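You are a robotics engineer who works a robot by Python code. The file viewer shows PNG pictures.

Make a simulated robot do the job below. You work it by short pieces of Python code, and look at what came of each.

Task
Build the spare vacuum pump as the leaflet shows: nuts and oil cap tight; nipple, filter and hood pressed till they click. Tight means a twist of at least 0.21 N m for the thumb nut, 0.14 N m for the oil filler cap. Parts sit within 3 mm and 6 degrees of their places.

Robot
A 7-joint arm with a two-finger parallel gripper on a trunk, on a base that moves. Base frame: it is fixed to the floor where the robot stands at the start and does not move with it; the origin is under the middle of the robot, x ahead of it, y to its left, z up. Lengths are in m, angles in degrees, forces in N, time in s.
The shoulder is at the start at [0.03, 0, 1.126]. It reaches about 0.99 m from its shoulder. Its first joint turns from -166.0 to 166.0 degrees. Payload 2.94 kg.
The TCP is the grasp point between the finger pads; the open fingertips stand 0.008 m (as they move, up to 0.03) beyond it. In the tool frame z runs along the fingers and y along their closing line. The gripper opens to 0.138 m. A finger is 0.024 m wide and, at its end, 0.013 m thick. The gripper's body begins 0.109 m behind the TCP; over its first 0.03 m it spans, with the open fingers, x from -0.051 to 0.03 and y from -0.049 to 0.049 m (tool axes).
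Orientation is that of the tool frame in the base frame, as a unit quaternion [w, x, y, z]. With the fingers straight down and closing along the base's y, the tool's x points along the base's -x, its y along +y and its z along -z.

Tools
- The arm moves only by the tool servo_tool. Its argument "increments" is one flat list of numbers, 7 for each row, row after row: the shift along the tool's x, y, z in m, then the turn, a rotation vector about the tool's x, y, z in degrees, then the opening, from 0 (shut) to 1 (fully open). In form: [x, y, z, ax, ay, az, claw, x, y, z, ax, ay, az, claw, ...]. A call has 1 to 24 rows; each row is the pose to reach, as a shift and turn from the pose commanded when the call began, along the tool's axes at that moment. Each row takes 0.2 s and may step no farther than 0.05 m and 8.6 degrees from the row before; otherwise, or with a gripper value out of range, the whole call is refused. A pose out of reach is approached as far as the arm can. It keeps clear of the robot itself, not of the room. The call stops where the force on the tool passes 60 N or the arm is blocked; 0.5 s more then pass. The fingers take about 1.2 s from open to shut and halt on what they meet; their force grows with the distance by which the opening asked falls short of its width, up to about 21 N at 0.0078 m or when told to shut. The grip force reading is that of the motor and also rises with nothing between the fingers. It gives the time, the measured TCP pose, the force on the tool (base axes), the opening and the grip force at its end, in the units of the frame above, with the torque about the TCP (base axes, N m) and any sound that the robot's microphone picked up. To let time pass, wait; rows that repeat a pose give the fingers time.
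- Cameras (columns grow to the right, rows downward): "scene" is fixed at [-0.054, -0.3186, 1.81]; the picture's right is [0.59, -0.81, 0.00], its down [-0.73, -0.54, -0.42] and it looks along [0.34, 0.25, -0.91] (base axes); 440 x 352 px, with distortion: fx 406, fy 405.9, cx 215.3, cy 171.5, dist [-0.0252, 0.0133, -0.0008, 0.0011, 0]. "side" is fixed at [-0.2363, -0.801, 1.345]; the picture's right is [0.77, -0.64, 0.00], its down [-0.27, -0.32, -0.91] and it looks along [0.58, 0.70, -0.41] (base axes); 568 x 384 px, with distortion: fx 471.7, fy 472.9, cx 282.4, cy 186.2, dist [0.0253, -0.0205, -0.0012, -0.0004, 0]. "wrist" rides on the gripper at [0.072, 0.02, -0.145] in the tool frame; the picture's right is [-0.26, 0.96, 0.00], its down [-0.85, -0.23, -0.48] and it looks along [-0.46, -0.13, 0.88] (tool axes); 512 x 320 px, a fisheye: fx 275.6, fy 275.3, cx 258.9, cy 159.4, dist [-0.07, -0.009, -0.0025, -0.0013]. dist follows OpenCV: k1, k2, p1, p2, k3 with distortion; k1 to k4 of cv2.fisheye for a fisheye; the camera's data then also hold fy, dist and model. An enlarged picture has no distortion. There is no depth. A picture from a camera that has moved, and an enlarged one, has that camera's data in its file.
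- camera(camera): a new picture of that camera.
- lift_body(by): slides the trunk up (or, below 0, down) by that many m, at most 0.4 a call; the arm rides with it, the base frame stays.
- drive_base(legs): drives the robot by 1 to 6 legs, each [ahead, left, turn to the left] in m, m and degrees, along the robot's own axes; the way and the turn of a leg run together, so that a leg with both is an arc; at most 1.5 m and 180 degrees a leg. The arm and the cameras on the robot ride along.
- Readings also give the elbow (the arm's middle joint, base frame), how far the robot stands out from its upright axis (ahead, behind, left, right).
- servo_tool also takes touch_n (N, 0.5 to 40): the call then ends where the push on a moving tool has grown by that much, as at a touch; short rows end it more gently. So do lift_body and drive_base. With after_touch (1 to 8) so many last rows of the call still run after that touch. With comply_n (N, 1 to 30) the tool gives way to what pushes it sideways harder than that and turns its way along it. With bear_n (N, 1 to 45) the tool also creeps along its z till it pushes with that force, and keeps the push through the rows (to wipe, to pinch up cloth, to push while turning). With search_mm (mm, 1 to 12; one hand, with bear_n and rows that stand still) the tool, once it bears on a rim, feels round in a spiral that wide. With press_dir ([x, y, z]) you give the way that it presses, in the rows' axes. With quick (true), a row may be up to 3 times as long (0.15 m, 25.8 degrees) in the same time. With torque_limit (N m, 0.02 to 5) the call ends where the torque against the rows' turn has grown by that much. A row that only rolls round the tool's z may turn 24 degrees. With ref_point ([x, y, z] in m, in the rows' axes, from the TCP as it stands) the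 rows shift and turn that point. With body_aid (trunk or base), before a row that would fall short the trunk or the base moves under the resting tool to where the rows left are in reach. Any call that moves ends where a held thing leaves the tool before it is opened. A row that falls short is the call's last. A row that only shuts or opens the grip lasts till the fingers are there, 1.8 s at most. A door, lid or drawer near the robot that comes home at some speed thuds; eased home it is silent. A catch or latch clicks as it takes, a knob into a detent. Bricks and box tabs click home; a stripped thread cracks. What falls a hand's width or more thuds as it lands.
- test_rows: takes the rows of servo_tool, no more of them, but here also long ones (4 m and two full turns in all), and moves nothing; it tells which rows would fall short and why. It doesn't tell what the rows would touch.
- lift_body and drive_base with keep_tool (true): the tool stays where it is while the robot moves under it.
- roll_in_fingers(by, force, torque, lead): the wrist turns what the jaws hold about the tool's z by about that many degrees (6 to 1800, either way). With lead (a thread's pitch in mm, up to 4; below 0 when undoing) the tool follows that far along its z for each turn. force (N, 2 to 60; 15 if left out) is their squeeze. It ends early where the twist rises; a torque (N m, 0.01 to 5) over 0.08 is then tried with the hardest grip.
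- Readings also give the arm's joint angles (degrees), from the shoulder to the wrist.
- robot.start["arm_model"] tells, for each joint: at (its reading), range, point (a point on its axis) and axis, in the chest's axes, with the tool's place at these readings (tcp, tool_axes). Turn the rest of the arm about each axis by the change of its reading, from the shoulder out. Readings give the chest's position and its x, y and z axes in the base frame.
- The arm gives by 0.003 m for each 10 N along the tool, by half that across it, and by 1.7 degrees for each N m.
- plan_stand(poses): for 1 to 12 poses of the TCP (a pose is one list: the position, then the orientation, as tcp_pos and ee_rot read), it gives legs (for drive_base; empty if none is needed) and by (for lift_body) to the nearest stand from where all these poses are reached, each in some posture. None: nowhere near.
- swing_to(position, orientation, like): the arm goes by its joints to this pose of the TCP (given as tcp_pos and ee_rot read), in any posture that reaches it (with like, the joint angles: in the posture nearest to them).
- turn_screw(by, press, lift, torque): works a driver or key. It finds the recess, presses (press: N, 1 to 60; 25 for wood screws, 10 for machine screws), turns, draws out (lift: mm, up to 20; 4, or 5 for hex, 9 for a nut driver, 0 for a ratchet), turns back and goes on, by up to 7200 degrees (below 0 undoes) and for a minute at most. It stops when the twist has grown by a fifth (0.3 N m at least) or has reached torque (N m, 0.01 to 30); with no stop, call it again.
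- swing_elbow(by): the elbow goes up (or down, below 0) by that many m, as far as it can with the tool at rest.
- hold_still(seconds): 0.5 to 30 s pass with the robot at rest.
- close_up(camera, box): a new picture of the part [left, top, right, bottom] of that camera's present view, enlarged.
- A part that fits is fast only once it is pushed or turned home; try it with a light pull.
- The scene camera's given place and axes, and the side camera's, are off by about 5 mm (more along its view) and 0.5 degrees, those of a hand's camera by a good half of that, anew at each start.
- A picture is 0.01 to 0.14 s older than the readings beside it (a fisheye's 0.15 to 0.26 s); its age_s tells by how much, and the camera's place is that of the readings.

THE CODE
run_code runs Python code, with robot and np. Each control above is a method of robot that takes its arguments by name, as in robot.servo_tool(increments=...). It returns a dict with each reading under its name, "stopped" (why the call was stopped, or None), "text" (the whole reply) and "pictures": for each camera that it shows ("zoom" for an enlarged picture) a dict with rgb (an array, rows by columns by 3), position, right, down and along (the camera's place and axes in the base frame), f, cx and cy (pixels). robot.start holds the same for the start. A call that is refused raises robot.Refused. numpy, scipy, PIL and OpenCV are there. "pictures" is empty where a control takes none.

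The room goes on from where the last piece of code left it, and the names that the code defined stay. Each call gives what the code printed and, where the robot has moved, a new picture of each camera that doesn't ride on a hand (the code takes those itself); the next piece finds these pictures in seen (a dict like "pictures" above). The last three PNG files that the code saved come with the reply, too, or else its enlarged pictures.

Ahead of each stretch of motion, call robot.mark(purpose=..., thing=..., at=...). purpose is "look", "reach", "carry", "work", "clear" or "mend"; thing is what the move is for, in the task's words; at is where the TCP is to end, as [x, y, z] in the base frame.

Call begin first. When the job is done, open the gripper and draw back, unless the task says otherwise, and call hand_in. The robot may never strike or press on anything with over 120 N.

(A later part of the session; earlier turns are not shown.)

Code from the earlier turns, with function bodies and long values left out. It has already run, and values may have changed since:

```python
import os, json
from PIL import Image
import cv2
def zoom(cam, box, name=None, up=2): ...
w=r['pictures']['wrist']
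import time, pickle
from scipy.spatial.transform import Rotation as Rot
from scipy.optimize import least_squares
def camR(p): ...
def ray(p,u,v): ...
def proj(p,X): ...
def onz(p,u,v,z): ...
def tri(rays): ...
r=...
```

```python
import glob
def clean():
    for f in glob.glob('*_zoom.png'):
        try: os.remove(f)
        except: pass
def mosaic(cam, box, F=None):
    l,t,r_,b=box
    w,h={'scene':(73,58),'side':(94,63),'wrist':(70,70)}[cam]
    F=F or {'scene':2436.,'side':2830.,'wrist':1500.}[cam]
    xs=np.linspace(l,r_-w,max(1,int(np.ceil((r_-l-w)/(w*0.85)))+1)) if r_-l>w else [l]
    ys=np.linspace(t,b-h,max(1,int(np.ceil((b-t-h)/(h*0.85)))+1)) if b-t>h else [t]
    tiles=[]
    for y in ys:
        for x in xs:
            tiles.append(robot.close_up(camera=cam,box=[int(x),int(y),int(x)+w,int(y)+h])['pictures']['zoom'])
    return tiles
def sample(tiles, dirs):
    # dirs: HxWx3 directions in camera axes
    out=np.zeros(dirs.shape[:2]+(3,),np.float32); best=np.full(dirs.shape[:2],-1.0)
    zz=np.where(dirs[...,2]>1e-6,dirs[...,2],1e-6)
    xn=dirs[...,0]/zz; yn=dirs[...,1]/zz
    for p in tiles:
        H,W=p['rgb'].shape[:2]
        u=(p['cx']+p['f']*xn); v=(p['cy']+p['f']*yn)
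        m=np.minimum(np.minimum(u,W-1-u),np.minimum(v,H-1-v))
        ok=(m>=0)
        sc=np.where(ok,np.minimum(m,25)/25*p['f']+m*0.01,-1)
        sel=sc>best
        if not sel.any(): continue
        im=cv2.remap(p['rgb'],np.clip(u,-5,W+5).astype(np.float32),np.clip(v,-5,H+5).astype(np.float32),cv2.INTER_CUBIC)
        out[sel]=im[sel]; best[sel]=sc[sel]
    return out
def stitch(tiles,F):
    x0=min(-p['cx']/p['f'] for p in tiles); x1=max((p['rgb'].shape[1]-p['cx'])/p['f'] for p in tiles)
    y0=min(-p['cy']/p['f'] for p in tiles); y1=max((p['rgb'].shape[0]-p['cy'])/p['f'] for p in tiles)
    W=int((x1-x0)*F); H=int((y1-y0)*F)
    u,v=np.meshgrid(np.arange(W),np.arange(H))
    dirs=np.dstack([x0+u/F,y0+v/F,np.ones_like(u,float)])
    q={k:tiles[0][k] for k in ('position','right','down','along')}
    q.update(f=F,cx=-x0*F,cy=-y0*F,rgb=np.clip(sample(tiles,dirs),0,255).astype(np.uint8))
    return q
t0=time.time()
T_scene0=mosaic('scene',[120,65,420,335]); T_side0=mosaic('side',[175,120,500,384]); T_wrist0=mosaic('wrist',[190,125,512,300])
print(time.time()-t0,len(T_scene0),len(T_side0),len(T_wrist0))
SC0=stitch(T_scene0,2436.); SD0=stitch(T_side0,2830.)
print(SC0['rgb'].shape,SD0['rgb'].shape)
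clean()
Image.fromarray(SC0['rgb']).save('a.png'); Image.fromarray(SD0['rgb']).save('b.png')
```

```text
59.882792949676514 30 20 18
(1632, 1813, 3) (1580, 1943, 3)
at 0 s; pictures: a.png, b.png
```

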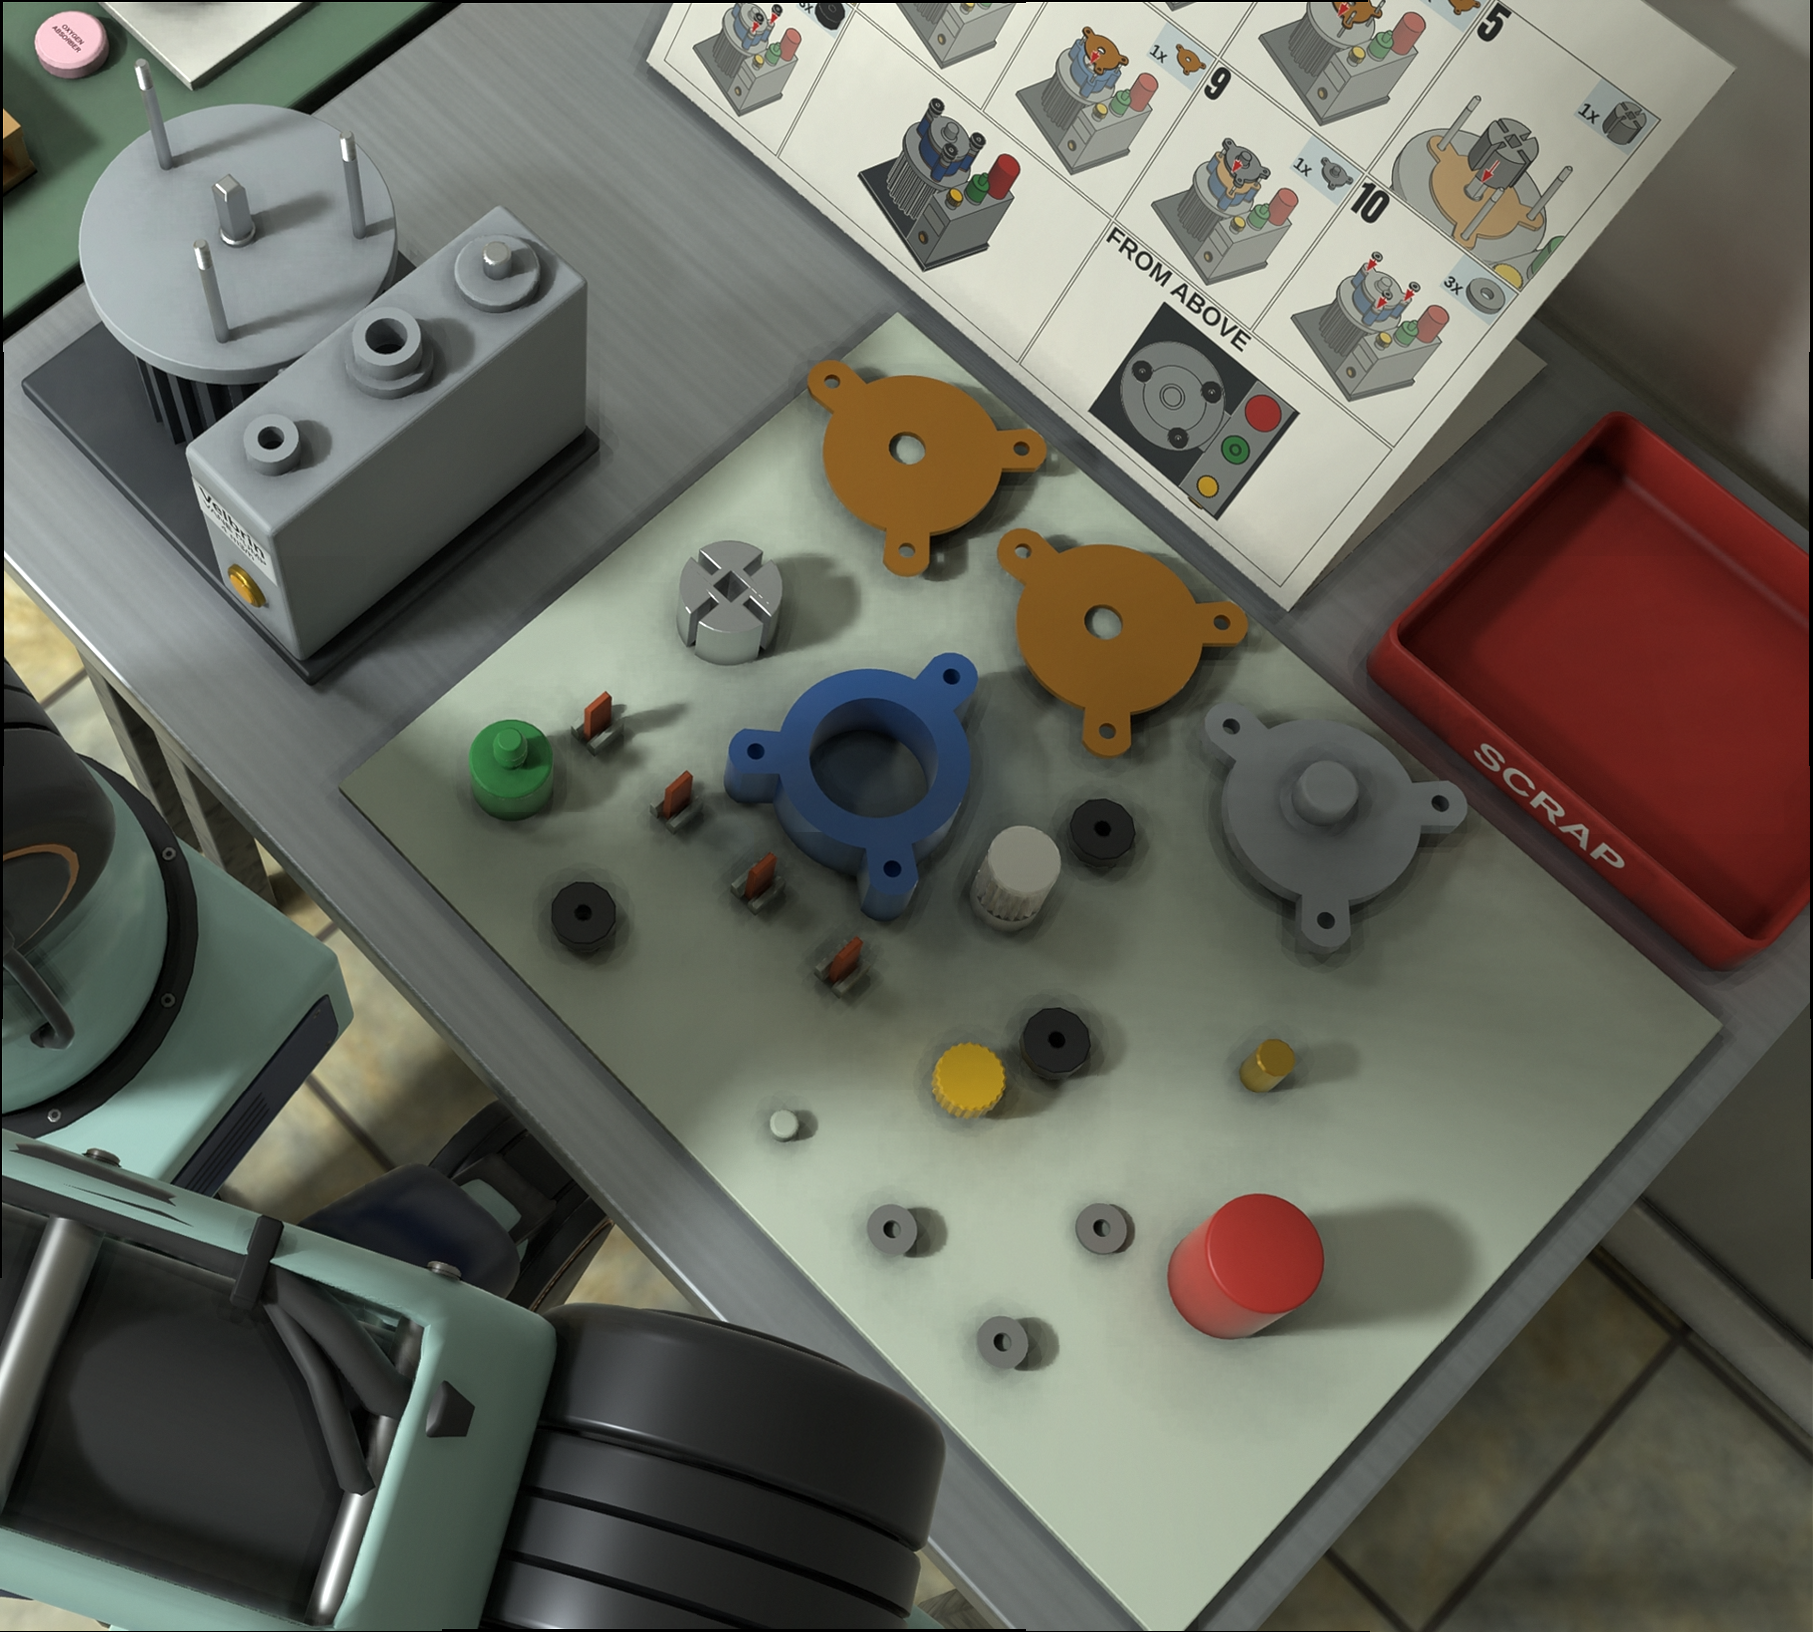

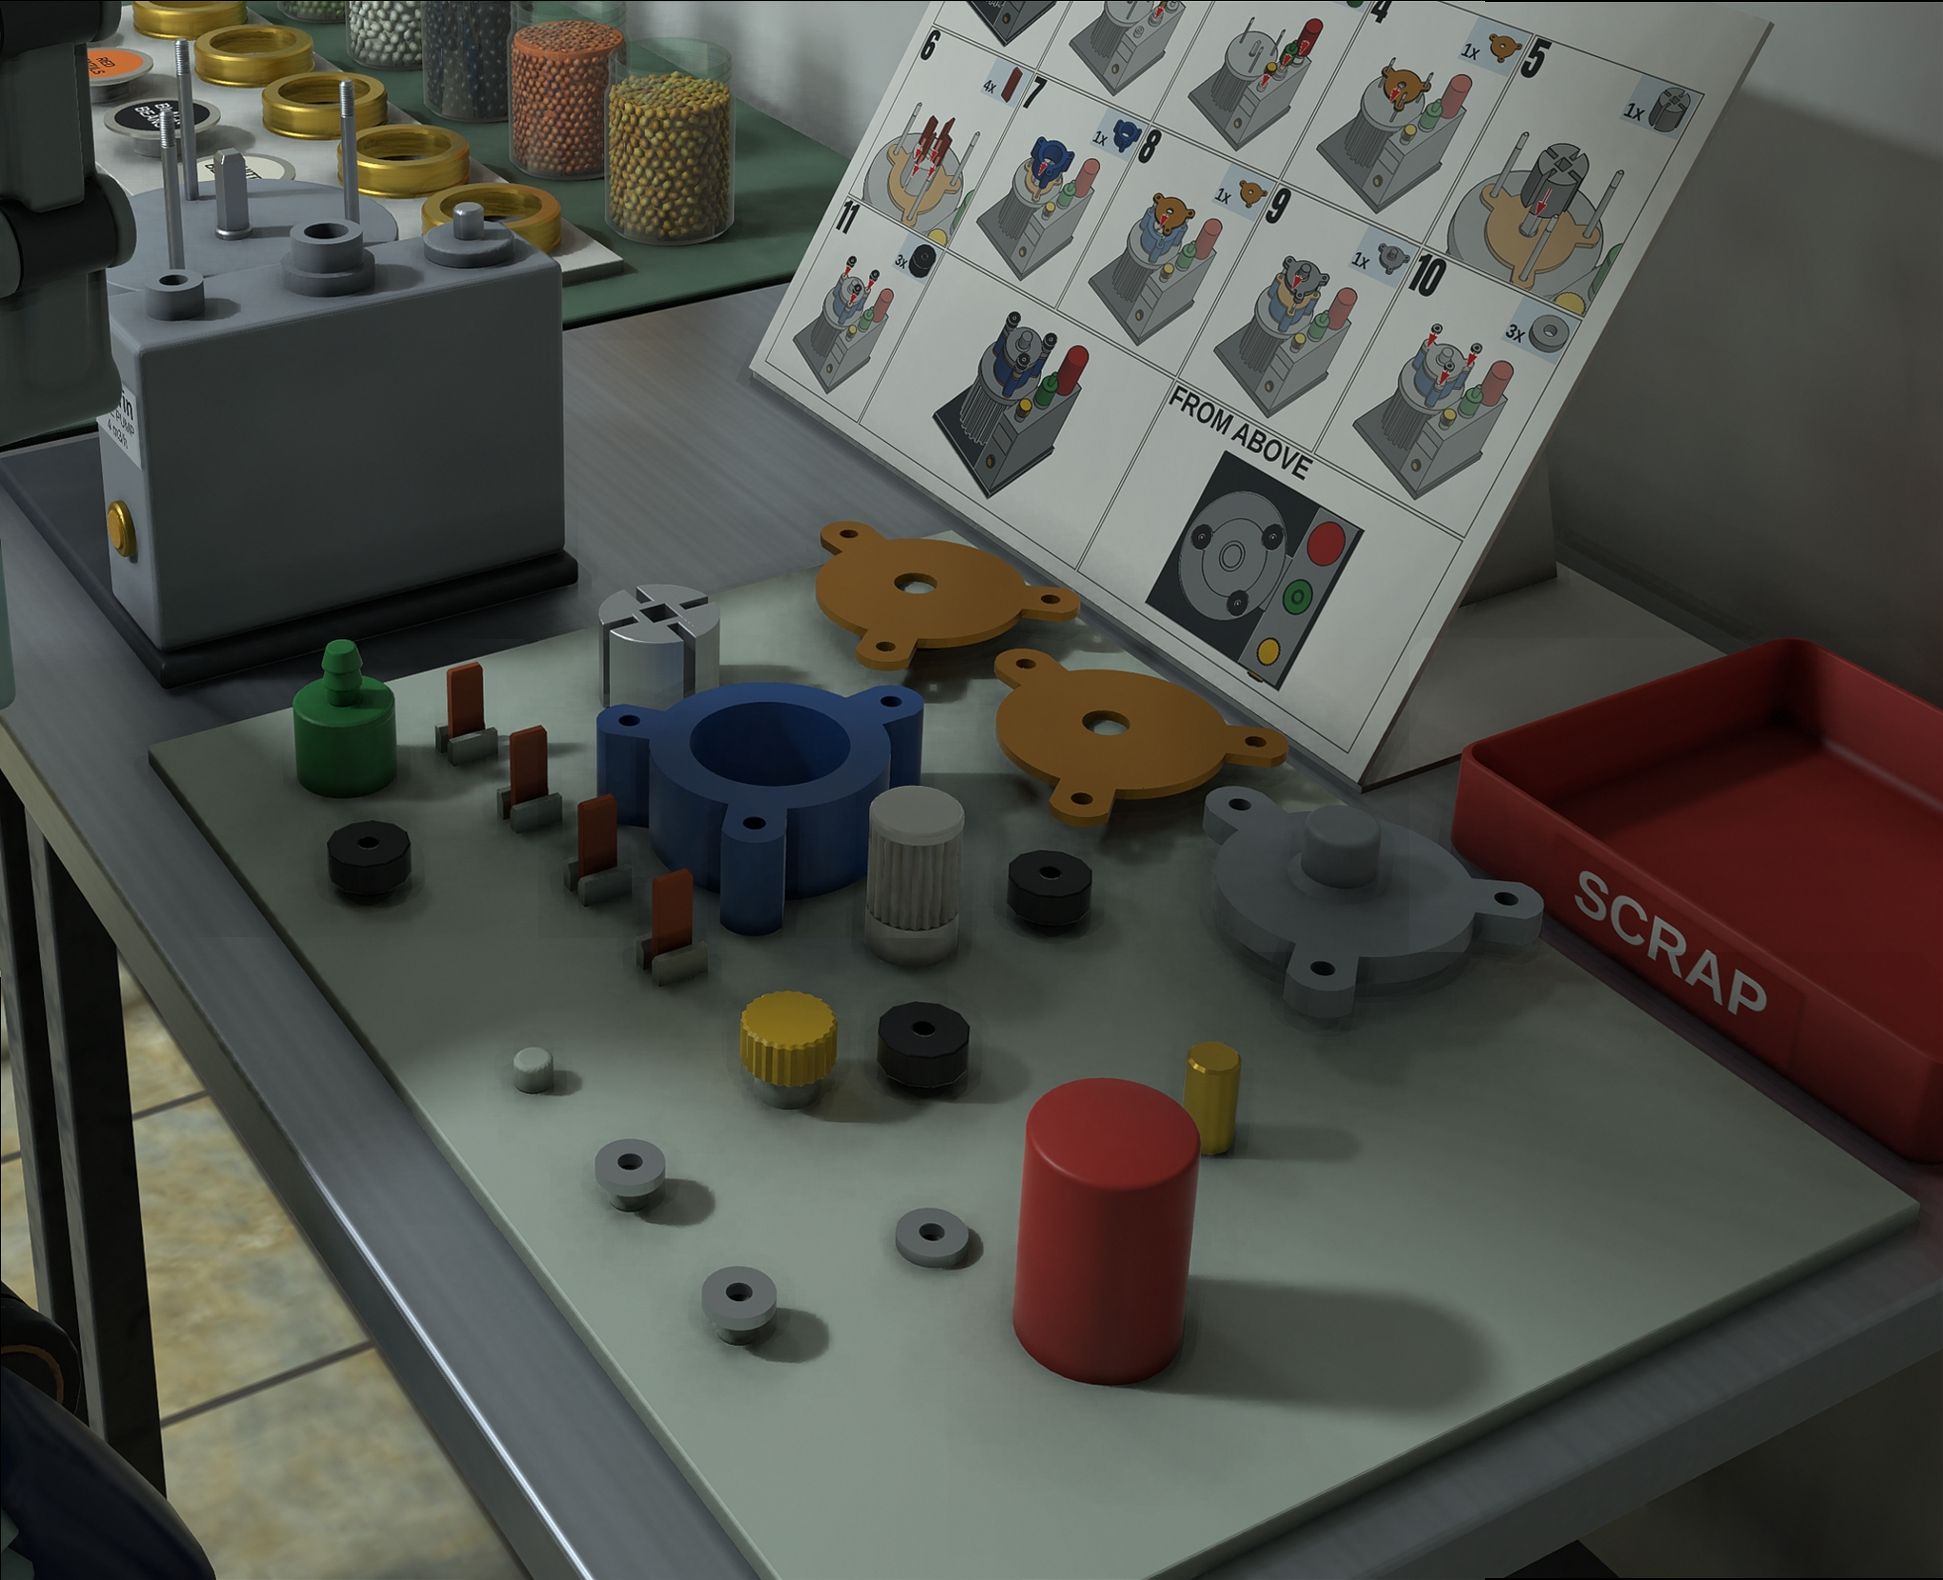

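```python
print([round(p['f']) for p in T_wrist0])
WR0=stitch([p for p in T_wrist0 if p['f']>500],1200.)
print(WR0['rgb'].shape, WR0['cx'],WR0['cy'])
im=WR0['rgb']
y0=int(WR0['cy'])-150; 
WRc=dict(WR0); WRc['rgb']=im[y0:y0+900,:1950]; WRc['cy']=WR0['cy']-y0
Image.fromarray(WRc['rgb']).save('a.png')
```

```text
[1910, 1910, 1843, 1550, 1147, 666, 1846, 1874, 1742, 1421, 1011, 542, 1554, 1599, 1456, 1211, 796, 282]
(1516, 2492, 3) 368.88631538313064 456.07925547883514
at 0 s; pictures: a.png
```

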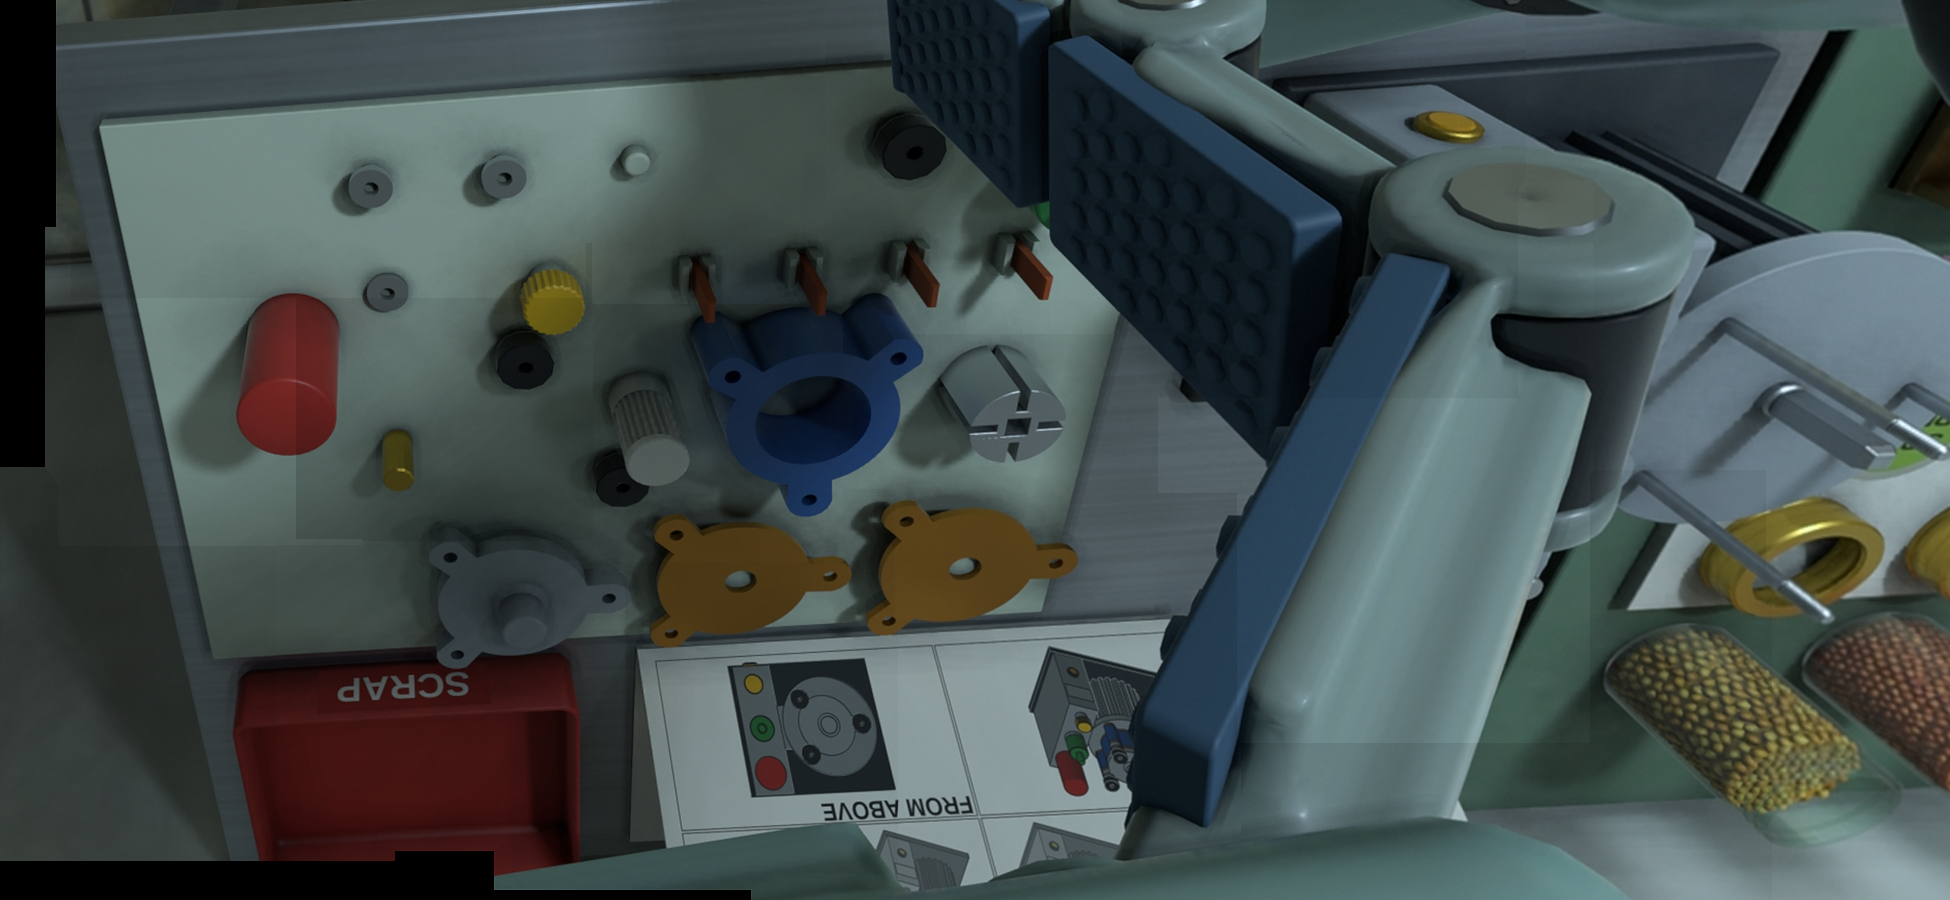

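```python
obs={
'pA1':[(832,381),(849,534),(1056,563)],'pA2':[(1021,448),(1050,599),(888,621)],'pA3':[(907,550),(885,647),(906,521)],'pAc':[(907,448),(915,583),(965,567)],
'pB1':[(1022,550),(1025,664),(829,576)],'pB2':[(1221,622),(1255,741),(671,634)],'pB3':[(1107,731),(1081,798),(676,535)],'pBc':[(1103,622),(1106,723),(739,580)],
'cv1':[(1231,726),(1239,804),(609,598)],'cv2':[(1440,803),(1506,899),(457,654)],'cv3':[(1325,920),(1322,968),(450,557)],
'rg1':[(755,751),(628,720),(898,357)],'rg2':[(951,676),(890,701),(809,499)],'rg3':[(892,868),(754,823),(732,376)],
'nut1':[(583,912),(369,842),(914,152)],'nut2':[(1102,828),(1050,872),(622,488)],'nut3':[(1056,1040),(923,1028),(525,367)],
'w1':[(892,1229),(630,1161),(504,178)],'w2':[(1002,1342),(739,1292),(371,188)],'w3':[(1101,1227),(931,1232),(387,293)],
'rotor':[(729,585),(659,613),(1017,427)],
's1':[(141,64),(181,43),None],'s2':[(347,135),(347,83),(1826,615)],'s3':[(201,245),(166,111),(1942,453)],'shaft':[(228,183),(230,152),(1880,456)],
'oil':[(271,438),(174,281),None],'inlet':[(386,335),(326,231),None],'exh':[(496,253),(467,208),None],
'filter':[(1024,859),(917,809),(657,459)],'brass':[(1275,1057),(1214,1056),(399,476)],'cap':[(969,1076),(789,1018),(553,310)],'hood':[(1265,1252),(1113,1132),(287,417)],
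'nipple':[(510,741),(341,648),None],'peg':[(784,1123),(533,1058),(637,162)],
'm1':[(341,790),(149,747),None],'m2':[(1722,1023),(1918,1206),(213,658)],'m3':[(897,313),(951,531),(1043,611)],
'v1':[(598,698),(464,666),(1046,287)],'v2':[(680,777),(528,730),(931,295)],'v3':[(764,859),(597,799),(820,302)],'v4':[(850,944),(672,874),(710,310)],
}
views=[SC0,SD0,WRc]
def pert(p,x):
    q=dict(p); R=Rot.from_rotvec(x[3:6]).as_matrix()@camR(p)
    q['position']=np.array(p['position'])+x[:3]; q['right'],q['down'],q['along']=R[:,0],R[:,1],R[:,2]
    return q
names=list(obs)
X0=np.array([tri([ray(v,*o) for v,o in zip(views,obs[n]) if o])[0] for n in names])
sig=np.array([[.005]*3+[np.radians(.4)]*3]*2+[[.002]*3+[np.radians(.2)]*3])
def res(x):
    cs=x[:18].reshape(3,6); X=x[18:].reshape(-1,3); r=[(cs/sig).ravel()]
    for k,v in enumerate(views):
        q=pert(v,cs[k]); idx=[i for i,n in enumerate(names) if obs[n][k]]
        r.append((proj(q,X[idx])-np.array([obs[names[i]][k] for i in idx])).ravel())
    g=lambda n:X[names.index(n)][2]
    for grp in (['pA1','pA2','pA3','pAc','pB1','pB2','pB3','pBc'],['cv1','cv2','cv3'],['rg1','rg2','rg3'],['nut1','nut2','nut3'],['w1','w2'],['m1','m2','m3'],['s1','s2','s3']):
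        zs=np.array([g(n) for n in grp]); r.append((zs-zs.mean())/0.0003)
    return np.concatenate(r)
s=least_squares(res,np.r_[np.zeros(18),X0.ravel()],loss='soft_l1',x_scale='jac')
cs=s.x[:18].reshape(3,6); print(cs[:,:3]*1000,np.degrees(cs[:,3:]))
P={n:X for n,X in zip(names,s.x[18:].reshape(-1,3))}
for n in names:
    print(n,P[n],[np.round(proj(pert(v,cs[k]),P[n])[0]-obs[n][k],1).tolist() for k,v in enumerate(views) if obs[n][k]])
```

```text
[[-5.2738  3.8363 -3.076 ]
 [ 1.0028 -3.371   6.1069]
 [ 0.4331 -0.0398 -0.2008]] [[-0.6434  0.073   0.1123]
 [-0.1152 -0.2744  0.1838]
 [-0.0067  0.0474 -0.1079]]
pA1 [ 0.4788 -0.0765  0.8314] [[0.1, -0.1], [-0.2, -0.2], [-0.2, 0.0]]
pA2 [ 0.5008 -0.1658  0.8314] [[0.3, 0.2], [0.1, 0.3], [0.8, -0.1]]
pA3 [ 0.426  -0.1521  0.8313] [[-0.3, 0.2], [0.4, -0.7], [-0.1, -0.4]]
pAc [ 0.4696 -0.1236  0.8314] [[-0.4, 0.1], [0.0, 0.3], [-0.0, 0.8]]
pB1 [ 0.4568 -0.1941  0.8313] [[0.9, 0.6], [-0.1, -0.3], [1.0, -0.1]]
pB2 [ 0.4792 -0.2834  0.8315] [[0.4, -0.3], [-0.0, 0.5], [0.4, -0.4]]
pB3 [ 0.4043 -0.2698  0.8314] [[-0.0, -0.2], [0.1, 0.1], [0.0, -0.3]]
pBc [ 0.4479 -0.2416  0.8313] [[0.6, 0.4], [-0.5, 0.2], [0.6, 1.1]]
cv1 [ 0.4352 -0.3119  0.8374] [[-0.2, 0.0], [0.1, 0.2], [0.1, 0.1]]
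cv2 [ 0.4573 -0.4014  0.8373] [[-0.1, 0.1], [-0.1, 0.2], [0.1, 0.6]]
cv3 [ 0.3825 -0.3875  0.8373] [[0.3, 0.0], [-0.1, -0.1], [0.0, -0.1]]
rg1 [ 0.2992 -0.1552  0.8489] [[-0.2, -0.0], [0.2, -0.3], [-0.2, -0.3]]
rg2 [ 0.3779 -0.2033  0.849 ] [[-0.2, -0.0], [0.4, 0.1], [0.2, -0.4]]
rg3 [ 0.29   -0.2306  0.8488] [[-0.0, 0.1], [0.2, -0.6], [-0.2, -0.6]]
nut1 [ 0.2041 -0.1352  0.8289] [[0.4, -0.3], [-0.6, -1.0], [-0.9, -0.2]]
nut2 [ 0.3659 -0.2913  0.8291] [[0.6, -0.2], [0.0, 0.2], [0.5, -0.8]]
nut3 [ 0.2752 -0.324   0.829 ] [[0.2, -0.6], [-0.0, -0.1], [-0.4, -0.9]]
w1 [ 0.1716 -0.3116  0.8253] [[-0.3, -0.7], [-0.0, 0.1], [-0.8, -0.2]]
w2 [ 0.1605 -0.3706  0.8252] [[0.1, -0.7], [-0.1, -0.3], [-1.3, -0.7]]
w3 [ 0.2242 -0.3794  0.8164] [[0.0, 0.1], [0.2, -0.2], [0.1, -0.5]]
rotor [ 0.3575 -0.1021  0.848 ] [[1.2, 0.0], [0.0, -0.3], [0.4, -1.4]]
s1 [0.3422 0.1915 0.9992] [[-0.0, 0.3], [0.1, -1.5]]
s2 [0.3648 0.1026 0.9992] [[-0.2, -0.1], [-0.3, -0.6], [-0.4, 0.2]]
s3 [0.2899 0.1159 0.9995] [[-0.0, -0.8], [0.3, 0.0], [-0.3, -1.6]]
shaft [0.3346 0.1451 0.9646] [[-0.7, 0.1], [-0.4, 0.8], [-0.2, 2.5]]
oil [0.2553 0.0582 0.9555] [[0.1, -0.1], [-0.1, 0.0]]
inlet [0.3163 0.0474 0.964 ] [[-0.1, 0.1], [0.1, -0.0]]
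exh [0.3743 0.0357 0.9631] [[-0.2, 0.1], [0.2, -0.0]]
filter [ 0.3205 -0.2733  0.8625] [[0.1, 0.1], [-0.5, 0.6], [0.2, 2.8]]
brass [ 0.3173 -0.3989  0.8425] [[0.0, -0.8], [-0.9, 0.7], [-0.9, 3.0]]
cap [ 0.2386 -0.3039  0.8384] [[1.7, -0.3], [-0.4, -0.1], [0.1, -0.6]]
hood [ 0.2359 -0.4301  0.8767] [[-0.2, -0.6], [0.2, -0.3], [-1.0, -1.0]]
nipple [ 0.2369 -0.0728  0.8632] [[0.3, -0.1], [-0.2, 0.1]]
peg [ 0.1823 -0.2526  0.8206] [[-0.3, -0.6], [-0.4, 0.2], [-1.0, 0.6]]
m1 [ 0.1906 -0.0145  0.813 ] [[0.2, -0.5], [-0.2, 0.6]]
m2 [ 0.4523 -0.5462  0.8128] [[-0.2, 1.8], [0.4, -1.4], [0.3, -0.2]]
m3 [ 0.539  -0.0758  0.813 ] [[-0.1, -1.0], [-0.2, -0.1], [-1.7, -0.6]]
v1 [ 0.2794 -0.0872  0.8468] [[-0.5, 1.6], [0.5, 0.5], [1.5, 1.2]]
v2 [ 0.2702 -0.1367  0.847 ] [[-0.5, 2.9], [0.6, 0.4], [2.8, 1.1]]
v3 [ 0.261  -0.1859  0.8472] [[-0.7, 3.1], [0.6, 0.4], [1.8, 1.7]]
v4 [ 0.252  -0.2348  0.8473] [[-0.9, 2.0], [0.6, 0.2], [1.1, 1.3]]
at 0 s; pictures: none, as the robot has not moved
```

```python
from scipy.ndimage import map_coordinates, gaussian_filter
SC=pert(SC0,cs[0]); SD=pert(SD0,cs[1]); WR=pert(WRc,cs[2])
def circ(c,r,a0=0,a1=360,n=72):
    a=np.radians(np.linspace(a0,a1,n)); return np.c_[c[0]+r*np.cos(a),c[1]+r*np.sin(a),np.full(n,c[2])]
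def virt(p,X,half,size=700,tiles=None):
    # virtual camera at p's place looking at X, base z up
    o=np.array(p['position']); d=np.array(X)-o; dist=np.linalg.norm(d); d/=dist
    r=np.cross(d,[0,0,1.]); r/=np.linalg.norm(r); dn=np.cross(d,r)
    f=size/2/half*dist
    q=dict(position=o,right=r,down=dn,along=d,f=f,cx=(size-1)/2,cy=(size-1)/2)
    u,v=np.meshgrid(np.arange(size),np.arange(size))
    dirs=np.dstack([(u-q['cx'])/f,(v-q['cy'])/f,np.ones_like(u,float)])@camR(q).T@camR(p)
    q['rgb']=np.clip(sample(tiles or p.get('tiles') or [p],dirs),0,255).astype(np.uint8)
    return q
def ortho(p,X,half,size=700):
    # top view on plane z=X[2]; up = +x, left = +y
    s_=(np.arange(size)-(size-1)/2)*2*half/size
    U,V=np.meshgrid(s_,s_)
    W=np.dstack([X[0]-V,X[1]-U,np.full_like(U,X[2])])
    dirs=(W-np.array(p['position']))@camR(p)
    return np.clip(sample(p.get('tiles') or [p],dirs),0,255).astype(np.uint8)
def gam(im,g=0.7): return (255*(im/255.)**g).astype(np.uint8)
def draw(q,curves,g=0.7,cols=None):
    im=np.ascontiguousarray(gam(q['rgb'],g))
    cols=cols or [(255,0,0),(0,255,0),(0,160,255),(255,0,255),(255,255,0),(0,255,255)]
    for i,c in enumerate(curves):
        uv=proj(q,c); col=cols[i%len(cols)]
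        if len(uv)==1: cv2.drawMarker(im,tuple(int(round(t)) for t in uv[0]),col,cv2.MARKER_CROSS,14,1)
        else:
            for t in uv: cv2.circle(im,(int(t[0]*16),int(t[1]*16)),14,col,-1,cv2.LINE_AA,4)
    return im
def ruler(q,X,z0,z1,g=0.7):
    im=np.ascontiguousarray(gam(q['rgb'],g))
    for zz in np.arange(np.ceil(z0*200),z1*200)/200:
        u=proj(q,[X[0],X[1],zz])[0]; cv2.line(im,(int(u[0])-6,int(round(u[1]))),(int(u[0])+6,int(round(u[1]))),(255,0,0),1)
        cv2.putText(im,'%.0f'%(zz*1000),(int(u[0])+8,int(u[1])+4),0,0.4,(255,255,0),1,cv2.LINE_AA)
    return im
def save(ims,name='a.png',ncol=3):
    rows=[]
    for i in range(0,len(ims),ncol):
        row=list(ims[i:i+ncol]); 
        while len(row)<min(ncol,len(ims)): row.append(np.zeros_like(row[0]))
        rows.append(np.hstack(row))
    Image.fromarray(np.vstack(rows)).save(name)
def edges(q,pts,nrm,w,pol=0,step=None):
    # pts,nrm: 3D points and 3D outward directions; search +-w (m); returns offsets (m) and strength
    if 'fl' not in q: q['fl']=np.sqrt(q['rgb'].astype(np.float32)+8)
    n=41; ts=np.linspace(-w,w,n)
    uv=proj(q,(pts[:,None,:]+ts[None,:,None]*nrm[:,None,:]).reshape(-1,3))
    prof=np.stack([map_coordinates(q['fl'][...,c],[uv[:,1],uv[:,0]],order=1,mode='nearest').reshape(len(pts),n) for c in range(3)],-1)
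    prof=gaussian_filter(prof,(0.6,1.0,0),mode='nearest')
    g=np.gradient(prof,axis=1)
    mag=np.linalg.norm(g,axis=2)
    if pol: mag=np.where(np.sign(g.sum(2))==pol,mag,0)
    k=np.argmax(mag[:,1:-1]*(1-0.3*(ts[1:-1]/w)**2),1)+1; i=np.arange(len(pts))
    a,b,c=mag[i,k-1],mag[i,k],mag[i,k+1]
    dk=np.clip(0.5*(a-c)/np.minimum(a-2*b+c,-1e-9),-1,1)
    return ts[k]+dk*(ts[1]-ts[0]), b
def fitcirc(p,c,r,w=0.0012,arc=None,pol=0,fixr=False,it=3,ret=False):
    c=np.array(c,float); q=virt(p,c,r*1.3+2.5*w+0.002,size=400)
    arcs=arc or [(0,360)]
    a=np.radians(np.concatenate([np.arange(a0,a1,4) for a0,a1 in arcs])); N=np.c_[np.cos(a),np.sin(a),0*a]
    for k in range(it):
        ww=w if k==0 else max(w*0.6,0.0005)
        t,st=edges(q,c+r*N,N,ww,pol); E=(c+(r+t)[:,None]*N)[:,:2]
        wt=np.clip(st/np.median(st),0,1)
        f=lambda x:wt*(np.linalg.norm(E-x[:2],axis=1)-(r if fixr else x[2]))/0.0001
        s=least_squares(f,np.r_[c[:2],r],loss='cauchy',x_scale=0.001)
        c[:2]=s.x[:2]; r=r if fixr else s.x[2]
    e=float(np.median(np.abs(s.fun)))*0.1
    return (c,r,e,q) if ret else (c,r,e)
ims=[]
for n,h in [('filter',.035),('brass',.03),('cap',.03),('hood',.045),('nipple',.035),('oil',.025),('inlet',.025),('exh',.025)]:
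    X=P[n].copy(); Xc=X-[0,0,(X[2]-0.813)/2 if X[2]<0.9 else 0.008]
    ims.append(ruler(virt(SD,Xc,h,480),X,Xc[2]-h,Xc[2]+h))
save(ims,'a.png',4)
for n,r in [('filter',.0135),('brass',.007),('cap',.013),('hood',.021),('oil',.005),('oil',.0102),('inlet',.008),('inlet',.0135),('exh',.004),('w1',.0095),('w1',.0035),('w3',.0095),('nut1',.013),('nut1',.003),('rotor',.021),('pA1',.0035),('pAc',.008),('rg1',.0035),('cv1',.0035)]:
    print(n,[ (np.round(c,4).tolist(),round(2000*rr,2),round(e,2)) for c,rr,e in [fitcirc(v,P[n],r) for v in (SC,SD)]])
```

```text
filter [([0.3204, -0.2733, 0.8625], np.float64(29.71), 0.08), ([0.3208, -0.2731, 0.8625], np.float64(28.38), 0.06)]
brass [([0.317, -0.3991, 0.8425], np.float64(15.48), 0.08), ([0.318, -0.3987, 0.8425], np.float64(13.51), 0.06)]
cap [([0.2383, -0.3037, 0.8384], np.float64(27.5), 0.12), ([0.2389, -0.3036, 0.8384], np.float64(26.26), 0.13)]
hood [([0.2361, -0.4305, 0.8767], np.float64(43.12), 0.11), ([0.236, -0.43, 0.8767], np.float64(44.03), 0.05)]
oil [([0.2554, 0.0586, 0.9555], np.float64(10.28), 0.05), ([0.2558, 0.0596, 0.9555], np.float64(10.36), 0.06)]
oil [([0.2553, 0.0585, 0.9555], np.float64(21.99), 0.04), ([0.2557, 0.0593, 0.9555], np.float64(21.98), 0.05)]
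inlet [([0.3161, 0.0472, 0.964], np.float64(16.7), 0.05), ([0.3166, 0.0479, 0.964], np.float64(16.53), 0.09)]
inlet [([0.316, 0.0471, 0.964], np.float64(27.56), 0.03), ([0.3163, 0.0478, 0.964], np.float64(27.62), 0.04)]
exh [([0.3749, 0.0358, 0.9631], np.float64(9.06), 0.1), ([0.3751, 0.037, 0.9631], np.float64(9.94), 0.09)]
w1 [([0.1714, -0.3118, 0.8253], np.float64(19.94), 0.04), ([0.1714, -0.3117, 0.8253], np.float64(19.9), 0.02)]
w1 [([0.1715, -0.3118, 0.8253], np.float64(6.87), 0.05), ([0.1715, -0.3116, 0.8253], np.float64(6.94), 0.03)]
w3 [([0.2237, -0.3795, 0.8164], np.float64(20.6), 0.09), ([0.2243, -0.3794, 0.8164], np.float64(20.02), 0.04)]
nut1 [([0.204, -0.135, 0.8289], np.float64(26.92), 0.13), ([0.2034, -0.1361, 0.8289], np.float64(27.04), 0.15)]
nut1 [([0.2037, -0.1351, 0.8289], np.float64(6.88), 0.1), ([0.2036, -0.1357, 0.8289], np.float64(6.43), 0.06)]
rotor [([0.3574, -0.1025, 0.848], np.float64(44.74), 0.05), ([0.3575, -0.1021, 0.848], np.float64(45.02), 0.08)]
pA1 [([0.4786, -0.0765, 0.8314], np.float64(7.27), 0.05), ([0.479, -0.0761, 0.8314], np.float64(7.07), 0.07)]
pAc [([0.4699, -0.1236, 0.8314], np.float64(16.87), 0.06), ([0.4701, -0.1234, 0.8314], np.float64(16.85), 0.06)]
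rg1 [([0.2994, -0.1554, 0.8489], np.float64(7.2), 0.05), ([0.2993, -0.1556, 0.8489], np.float64(7.14), 0.05)]
cv1 [([0.4352, -0.3119, 0.8374], np.float64(7.2), 0.05), ([0.4354, -0.3119, 0.8374], np.float64(7.16), 0.05)]
at 0 s; pictures: a.png
```

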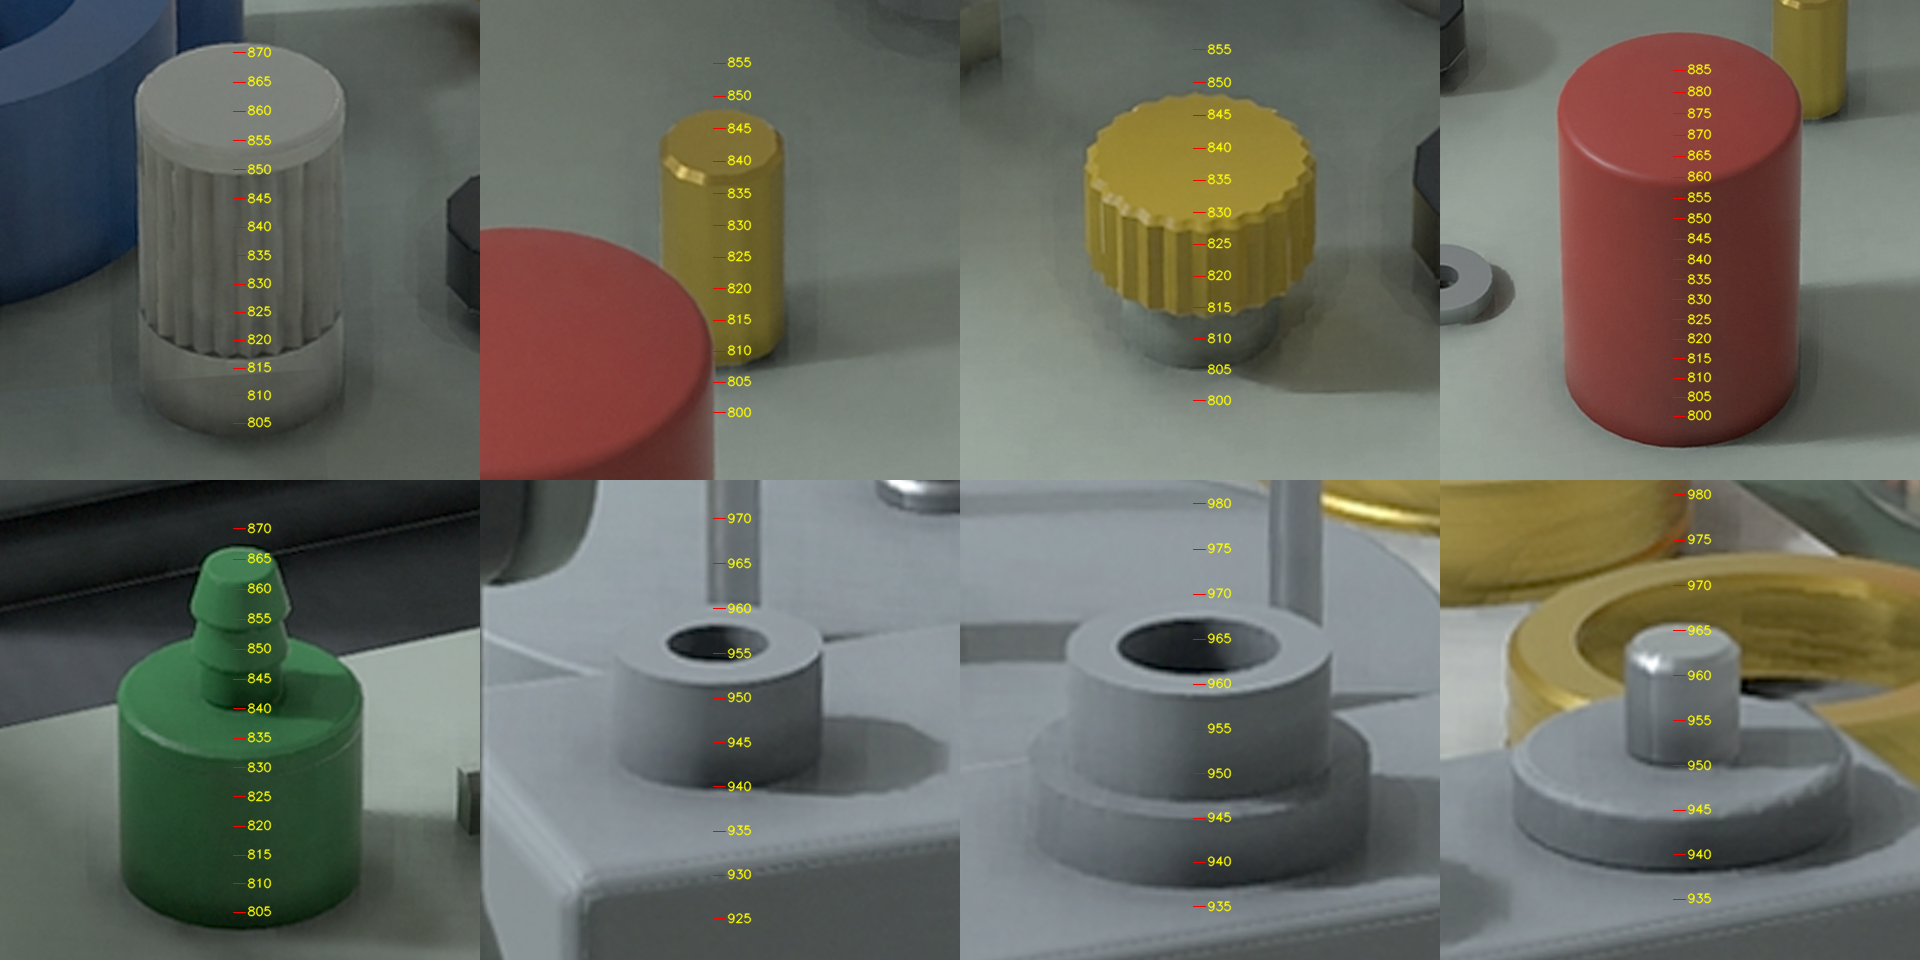

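```python
ST=robot.start
R0=np.diag([-1.,1.,-1.])
def Rz(d): return Rot.from_euler('z',d,degrees=True).as_matrix()
def Ry(psi): return Rz(psi)@R0
def qR(q): return Rot.from_quat([q[1],q[2],q[3],q[0]]).as_matrix()
def Rq(R):
    q=Rot.from_matrix(R).as_quat(); return [q[3],q[0],q[1],q[2]]
def pose(): return np.array(ST['tcp_pos']),qR(ST['ee_rot'])
def yaw(R=None):
    R=pose()[1] if R is None else R
    return np.degrees(np.arctan2(-R[0,1],R[1,1]))
WMAX=0.138
def row(p,R,w,base=None):
    p0,Ra=base or pose()
    return list(Ra.T@(np.array(p)-p0))+list(np.degrees(Rot.from_matrix(Ra.T@R).as_rotvec()))+[float(np.clip(w/WMAX,0,1))]
tests={'filter':([.3205,-.273,.865],-45),'exh':([.3745,.036,1.03],-10),'brass':([.317,-.399,.85],-10),'hood':([.236,-.43,.88],-10),'nipple':([.237,-.073,.85],-10),
'plateA':([.47,-.124,.85],-10),'pump':([.335,.145,.97],-10),'pumphi':([.335,.145,1.08],-10),'pump90':([.335,.145,.99],80),'pump-90':([.335,.145,.99],-100),'nut1':([.204,-.135,.845],-10),'w1':([.1715,-.3118,.845],-10),'v1':([.279,-.087,.865],-10),'cover':([.425,-.36,.86],-10),'oil':([.255,.058,.985],-10)}
for n,(p,ps) in tests.items():
    r=robot.test_rows(increments=row([0.3,-0.28,1.08],Ry(-10),.05)+row([p[0],p[1],1.08],Ry(ps),.05)+row(p,Ry(ps),.05))
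    print(n,r['text'])
z=zoom('side',[60,0,260,200],'a.png')
```

```text
filter every row is in reach
exh every row is in reach
brass every row is in reach
hood every row is in reach
nipple would fall short: row 3 (row 3: joint 4 at its end (1 is at the shoulder); short by 0.15 m and 0.0 degrees; the last pose is in reach with the trunk moved by -0.2 m; with body_aid the robot looks for a place from which the rows are in reach)
plateA every row is in reach
pump every row is in reach
pumphi every row is in reach
pump90 every row is in reach
pump-90 every row is in reach
nut1 would fall short: row 3 (row 3: joint 4 at its end (1 is at the shoulder); short by 0.159 m and 0.0 degrees; the last pose is in reach with the trunk moved by -0.2 m; with body_aid the robot looks for a place from which the rows are in reach)
w1 every row is in reach
v1 would fall short: row 3 (row 3: joint 4 at its end (1 is at the shoulder); short by 0.011 m and 0.0 degrees; the last pose is in reach with the trunk moved by -0.05 m; with body_aid the robot looks for a place from which the rows are in reach)
cover every row is in reach
oil every row is in reach
at 0 s; pictures: scene, side, a.png
```

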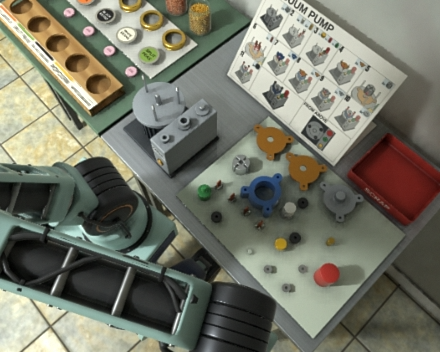

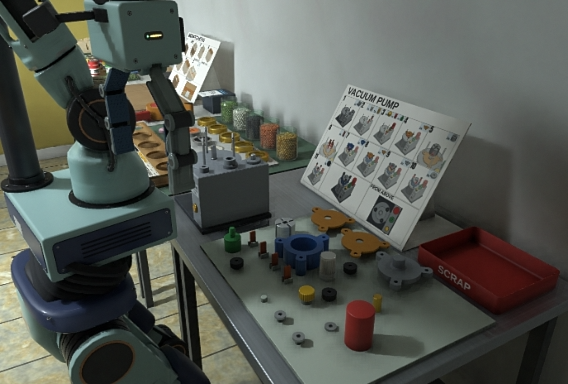

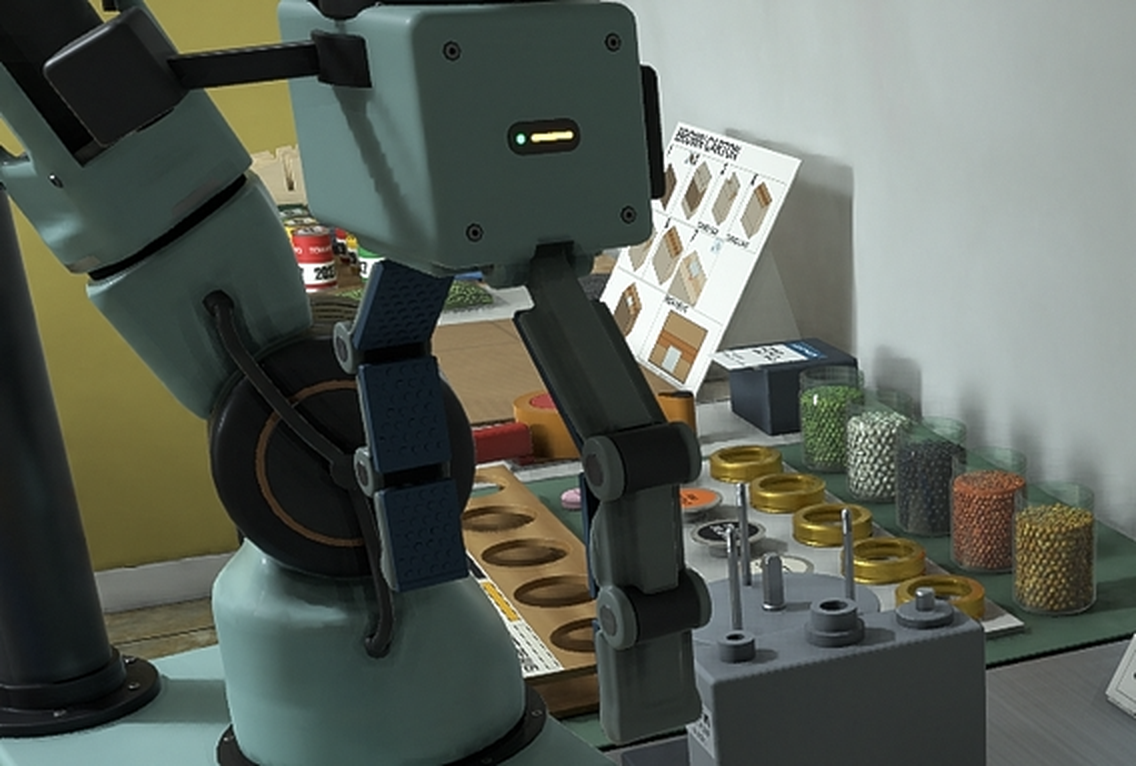

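```python
ps=[list(p)+Rq(Ry(a)) for n,(p,a) in tests.items() if n in ('nipple','nut1','v1','cover','plateA','hood','pumphi','oil','w1','brass','exh')]
r=robot.plan_stand(poses=ps); print(r['text'])
w=robot.camera(camera='wrist')['pictures']['wrist']
def fray(w,u,v):
    K=np.array([[w['f'],0,w['cx']],[0,w['fy'],w['cy']],[0,0,1]])
    xy=cv2.fisheye.undistortPoints(np.array([[[u,v]]],float),K,np.array(w['dist']))[0,0]
    d=camR(w)@np.r_[xy,1]; return np.array(w['position']),d/np.linalg.norm(d)
for uv in [(256,0),(300,0),(130,20),(330,95),(300,20)]:
    o,d=fray(w,*uv); print(uv,o+d*(0-o[2])/d[2])
```

```text
legs: []
by: -0.2
(256, 0) [-0.2277 -0.279   0.    ]
(300, 0) [-0.1815 -0.0821  0.    ]
(130, 20) [-0.363  -0.8978  0.    ]
(330, 95) [ 0.316  -0.0486  0.    ]
(300, 20) [-0.0825 -0.1084  0.    ]
at 0 s; pictures: scene, side
```

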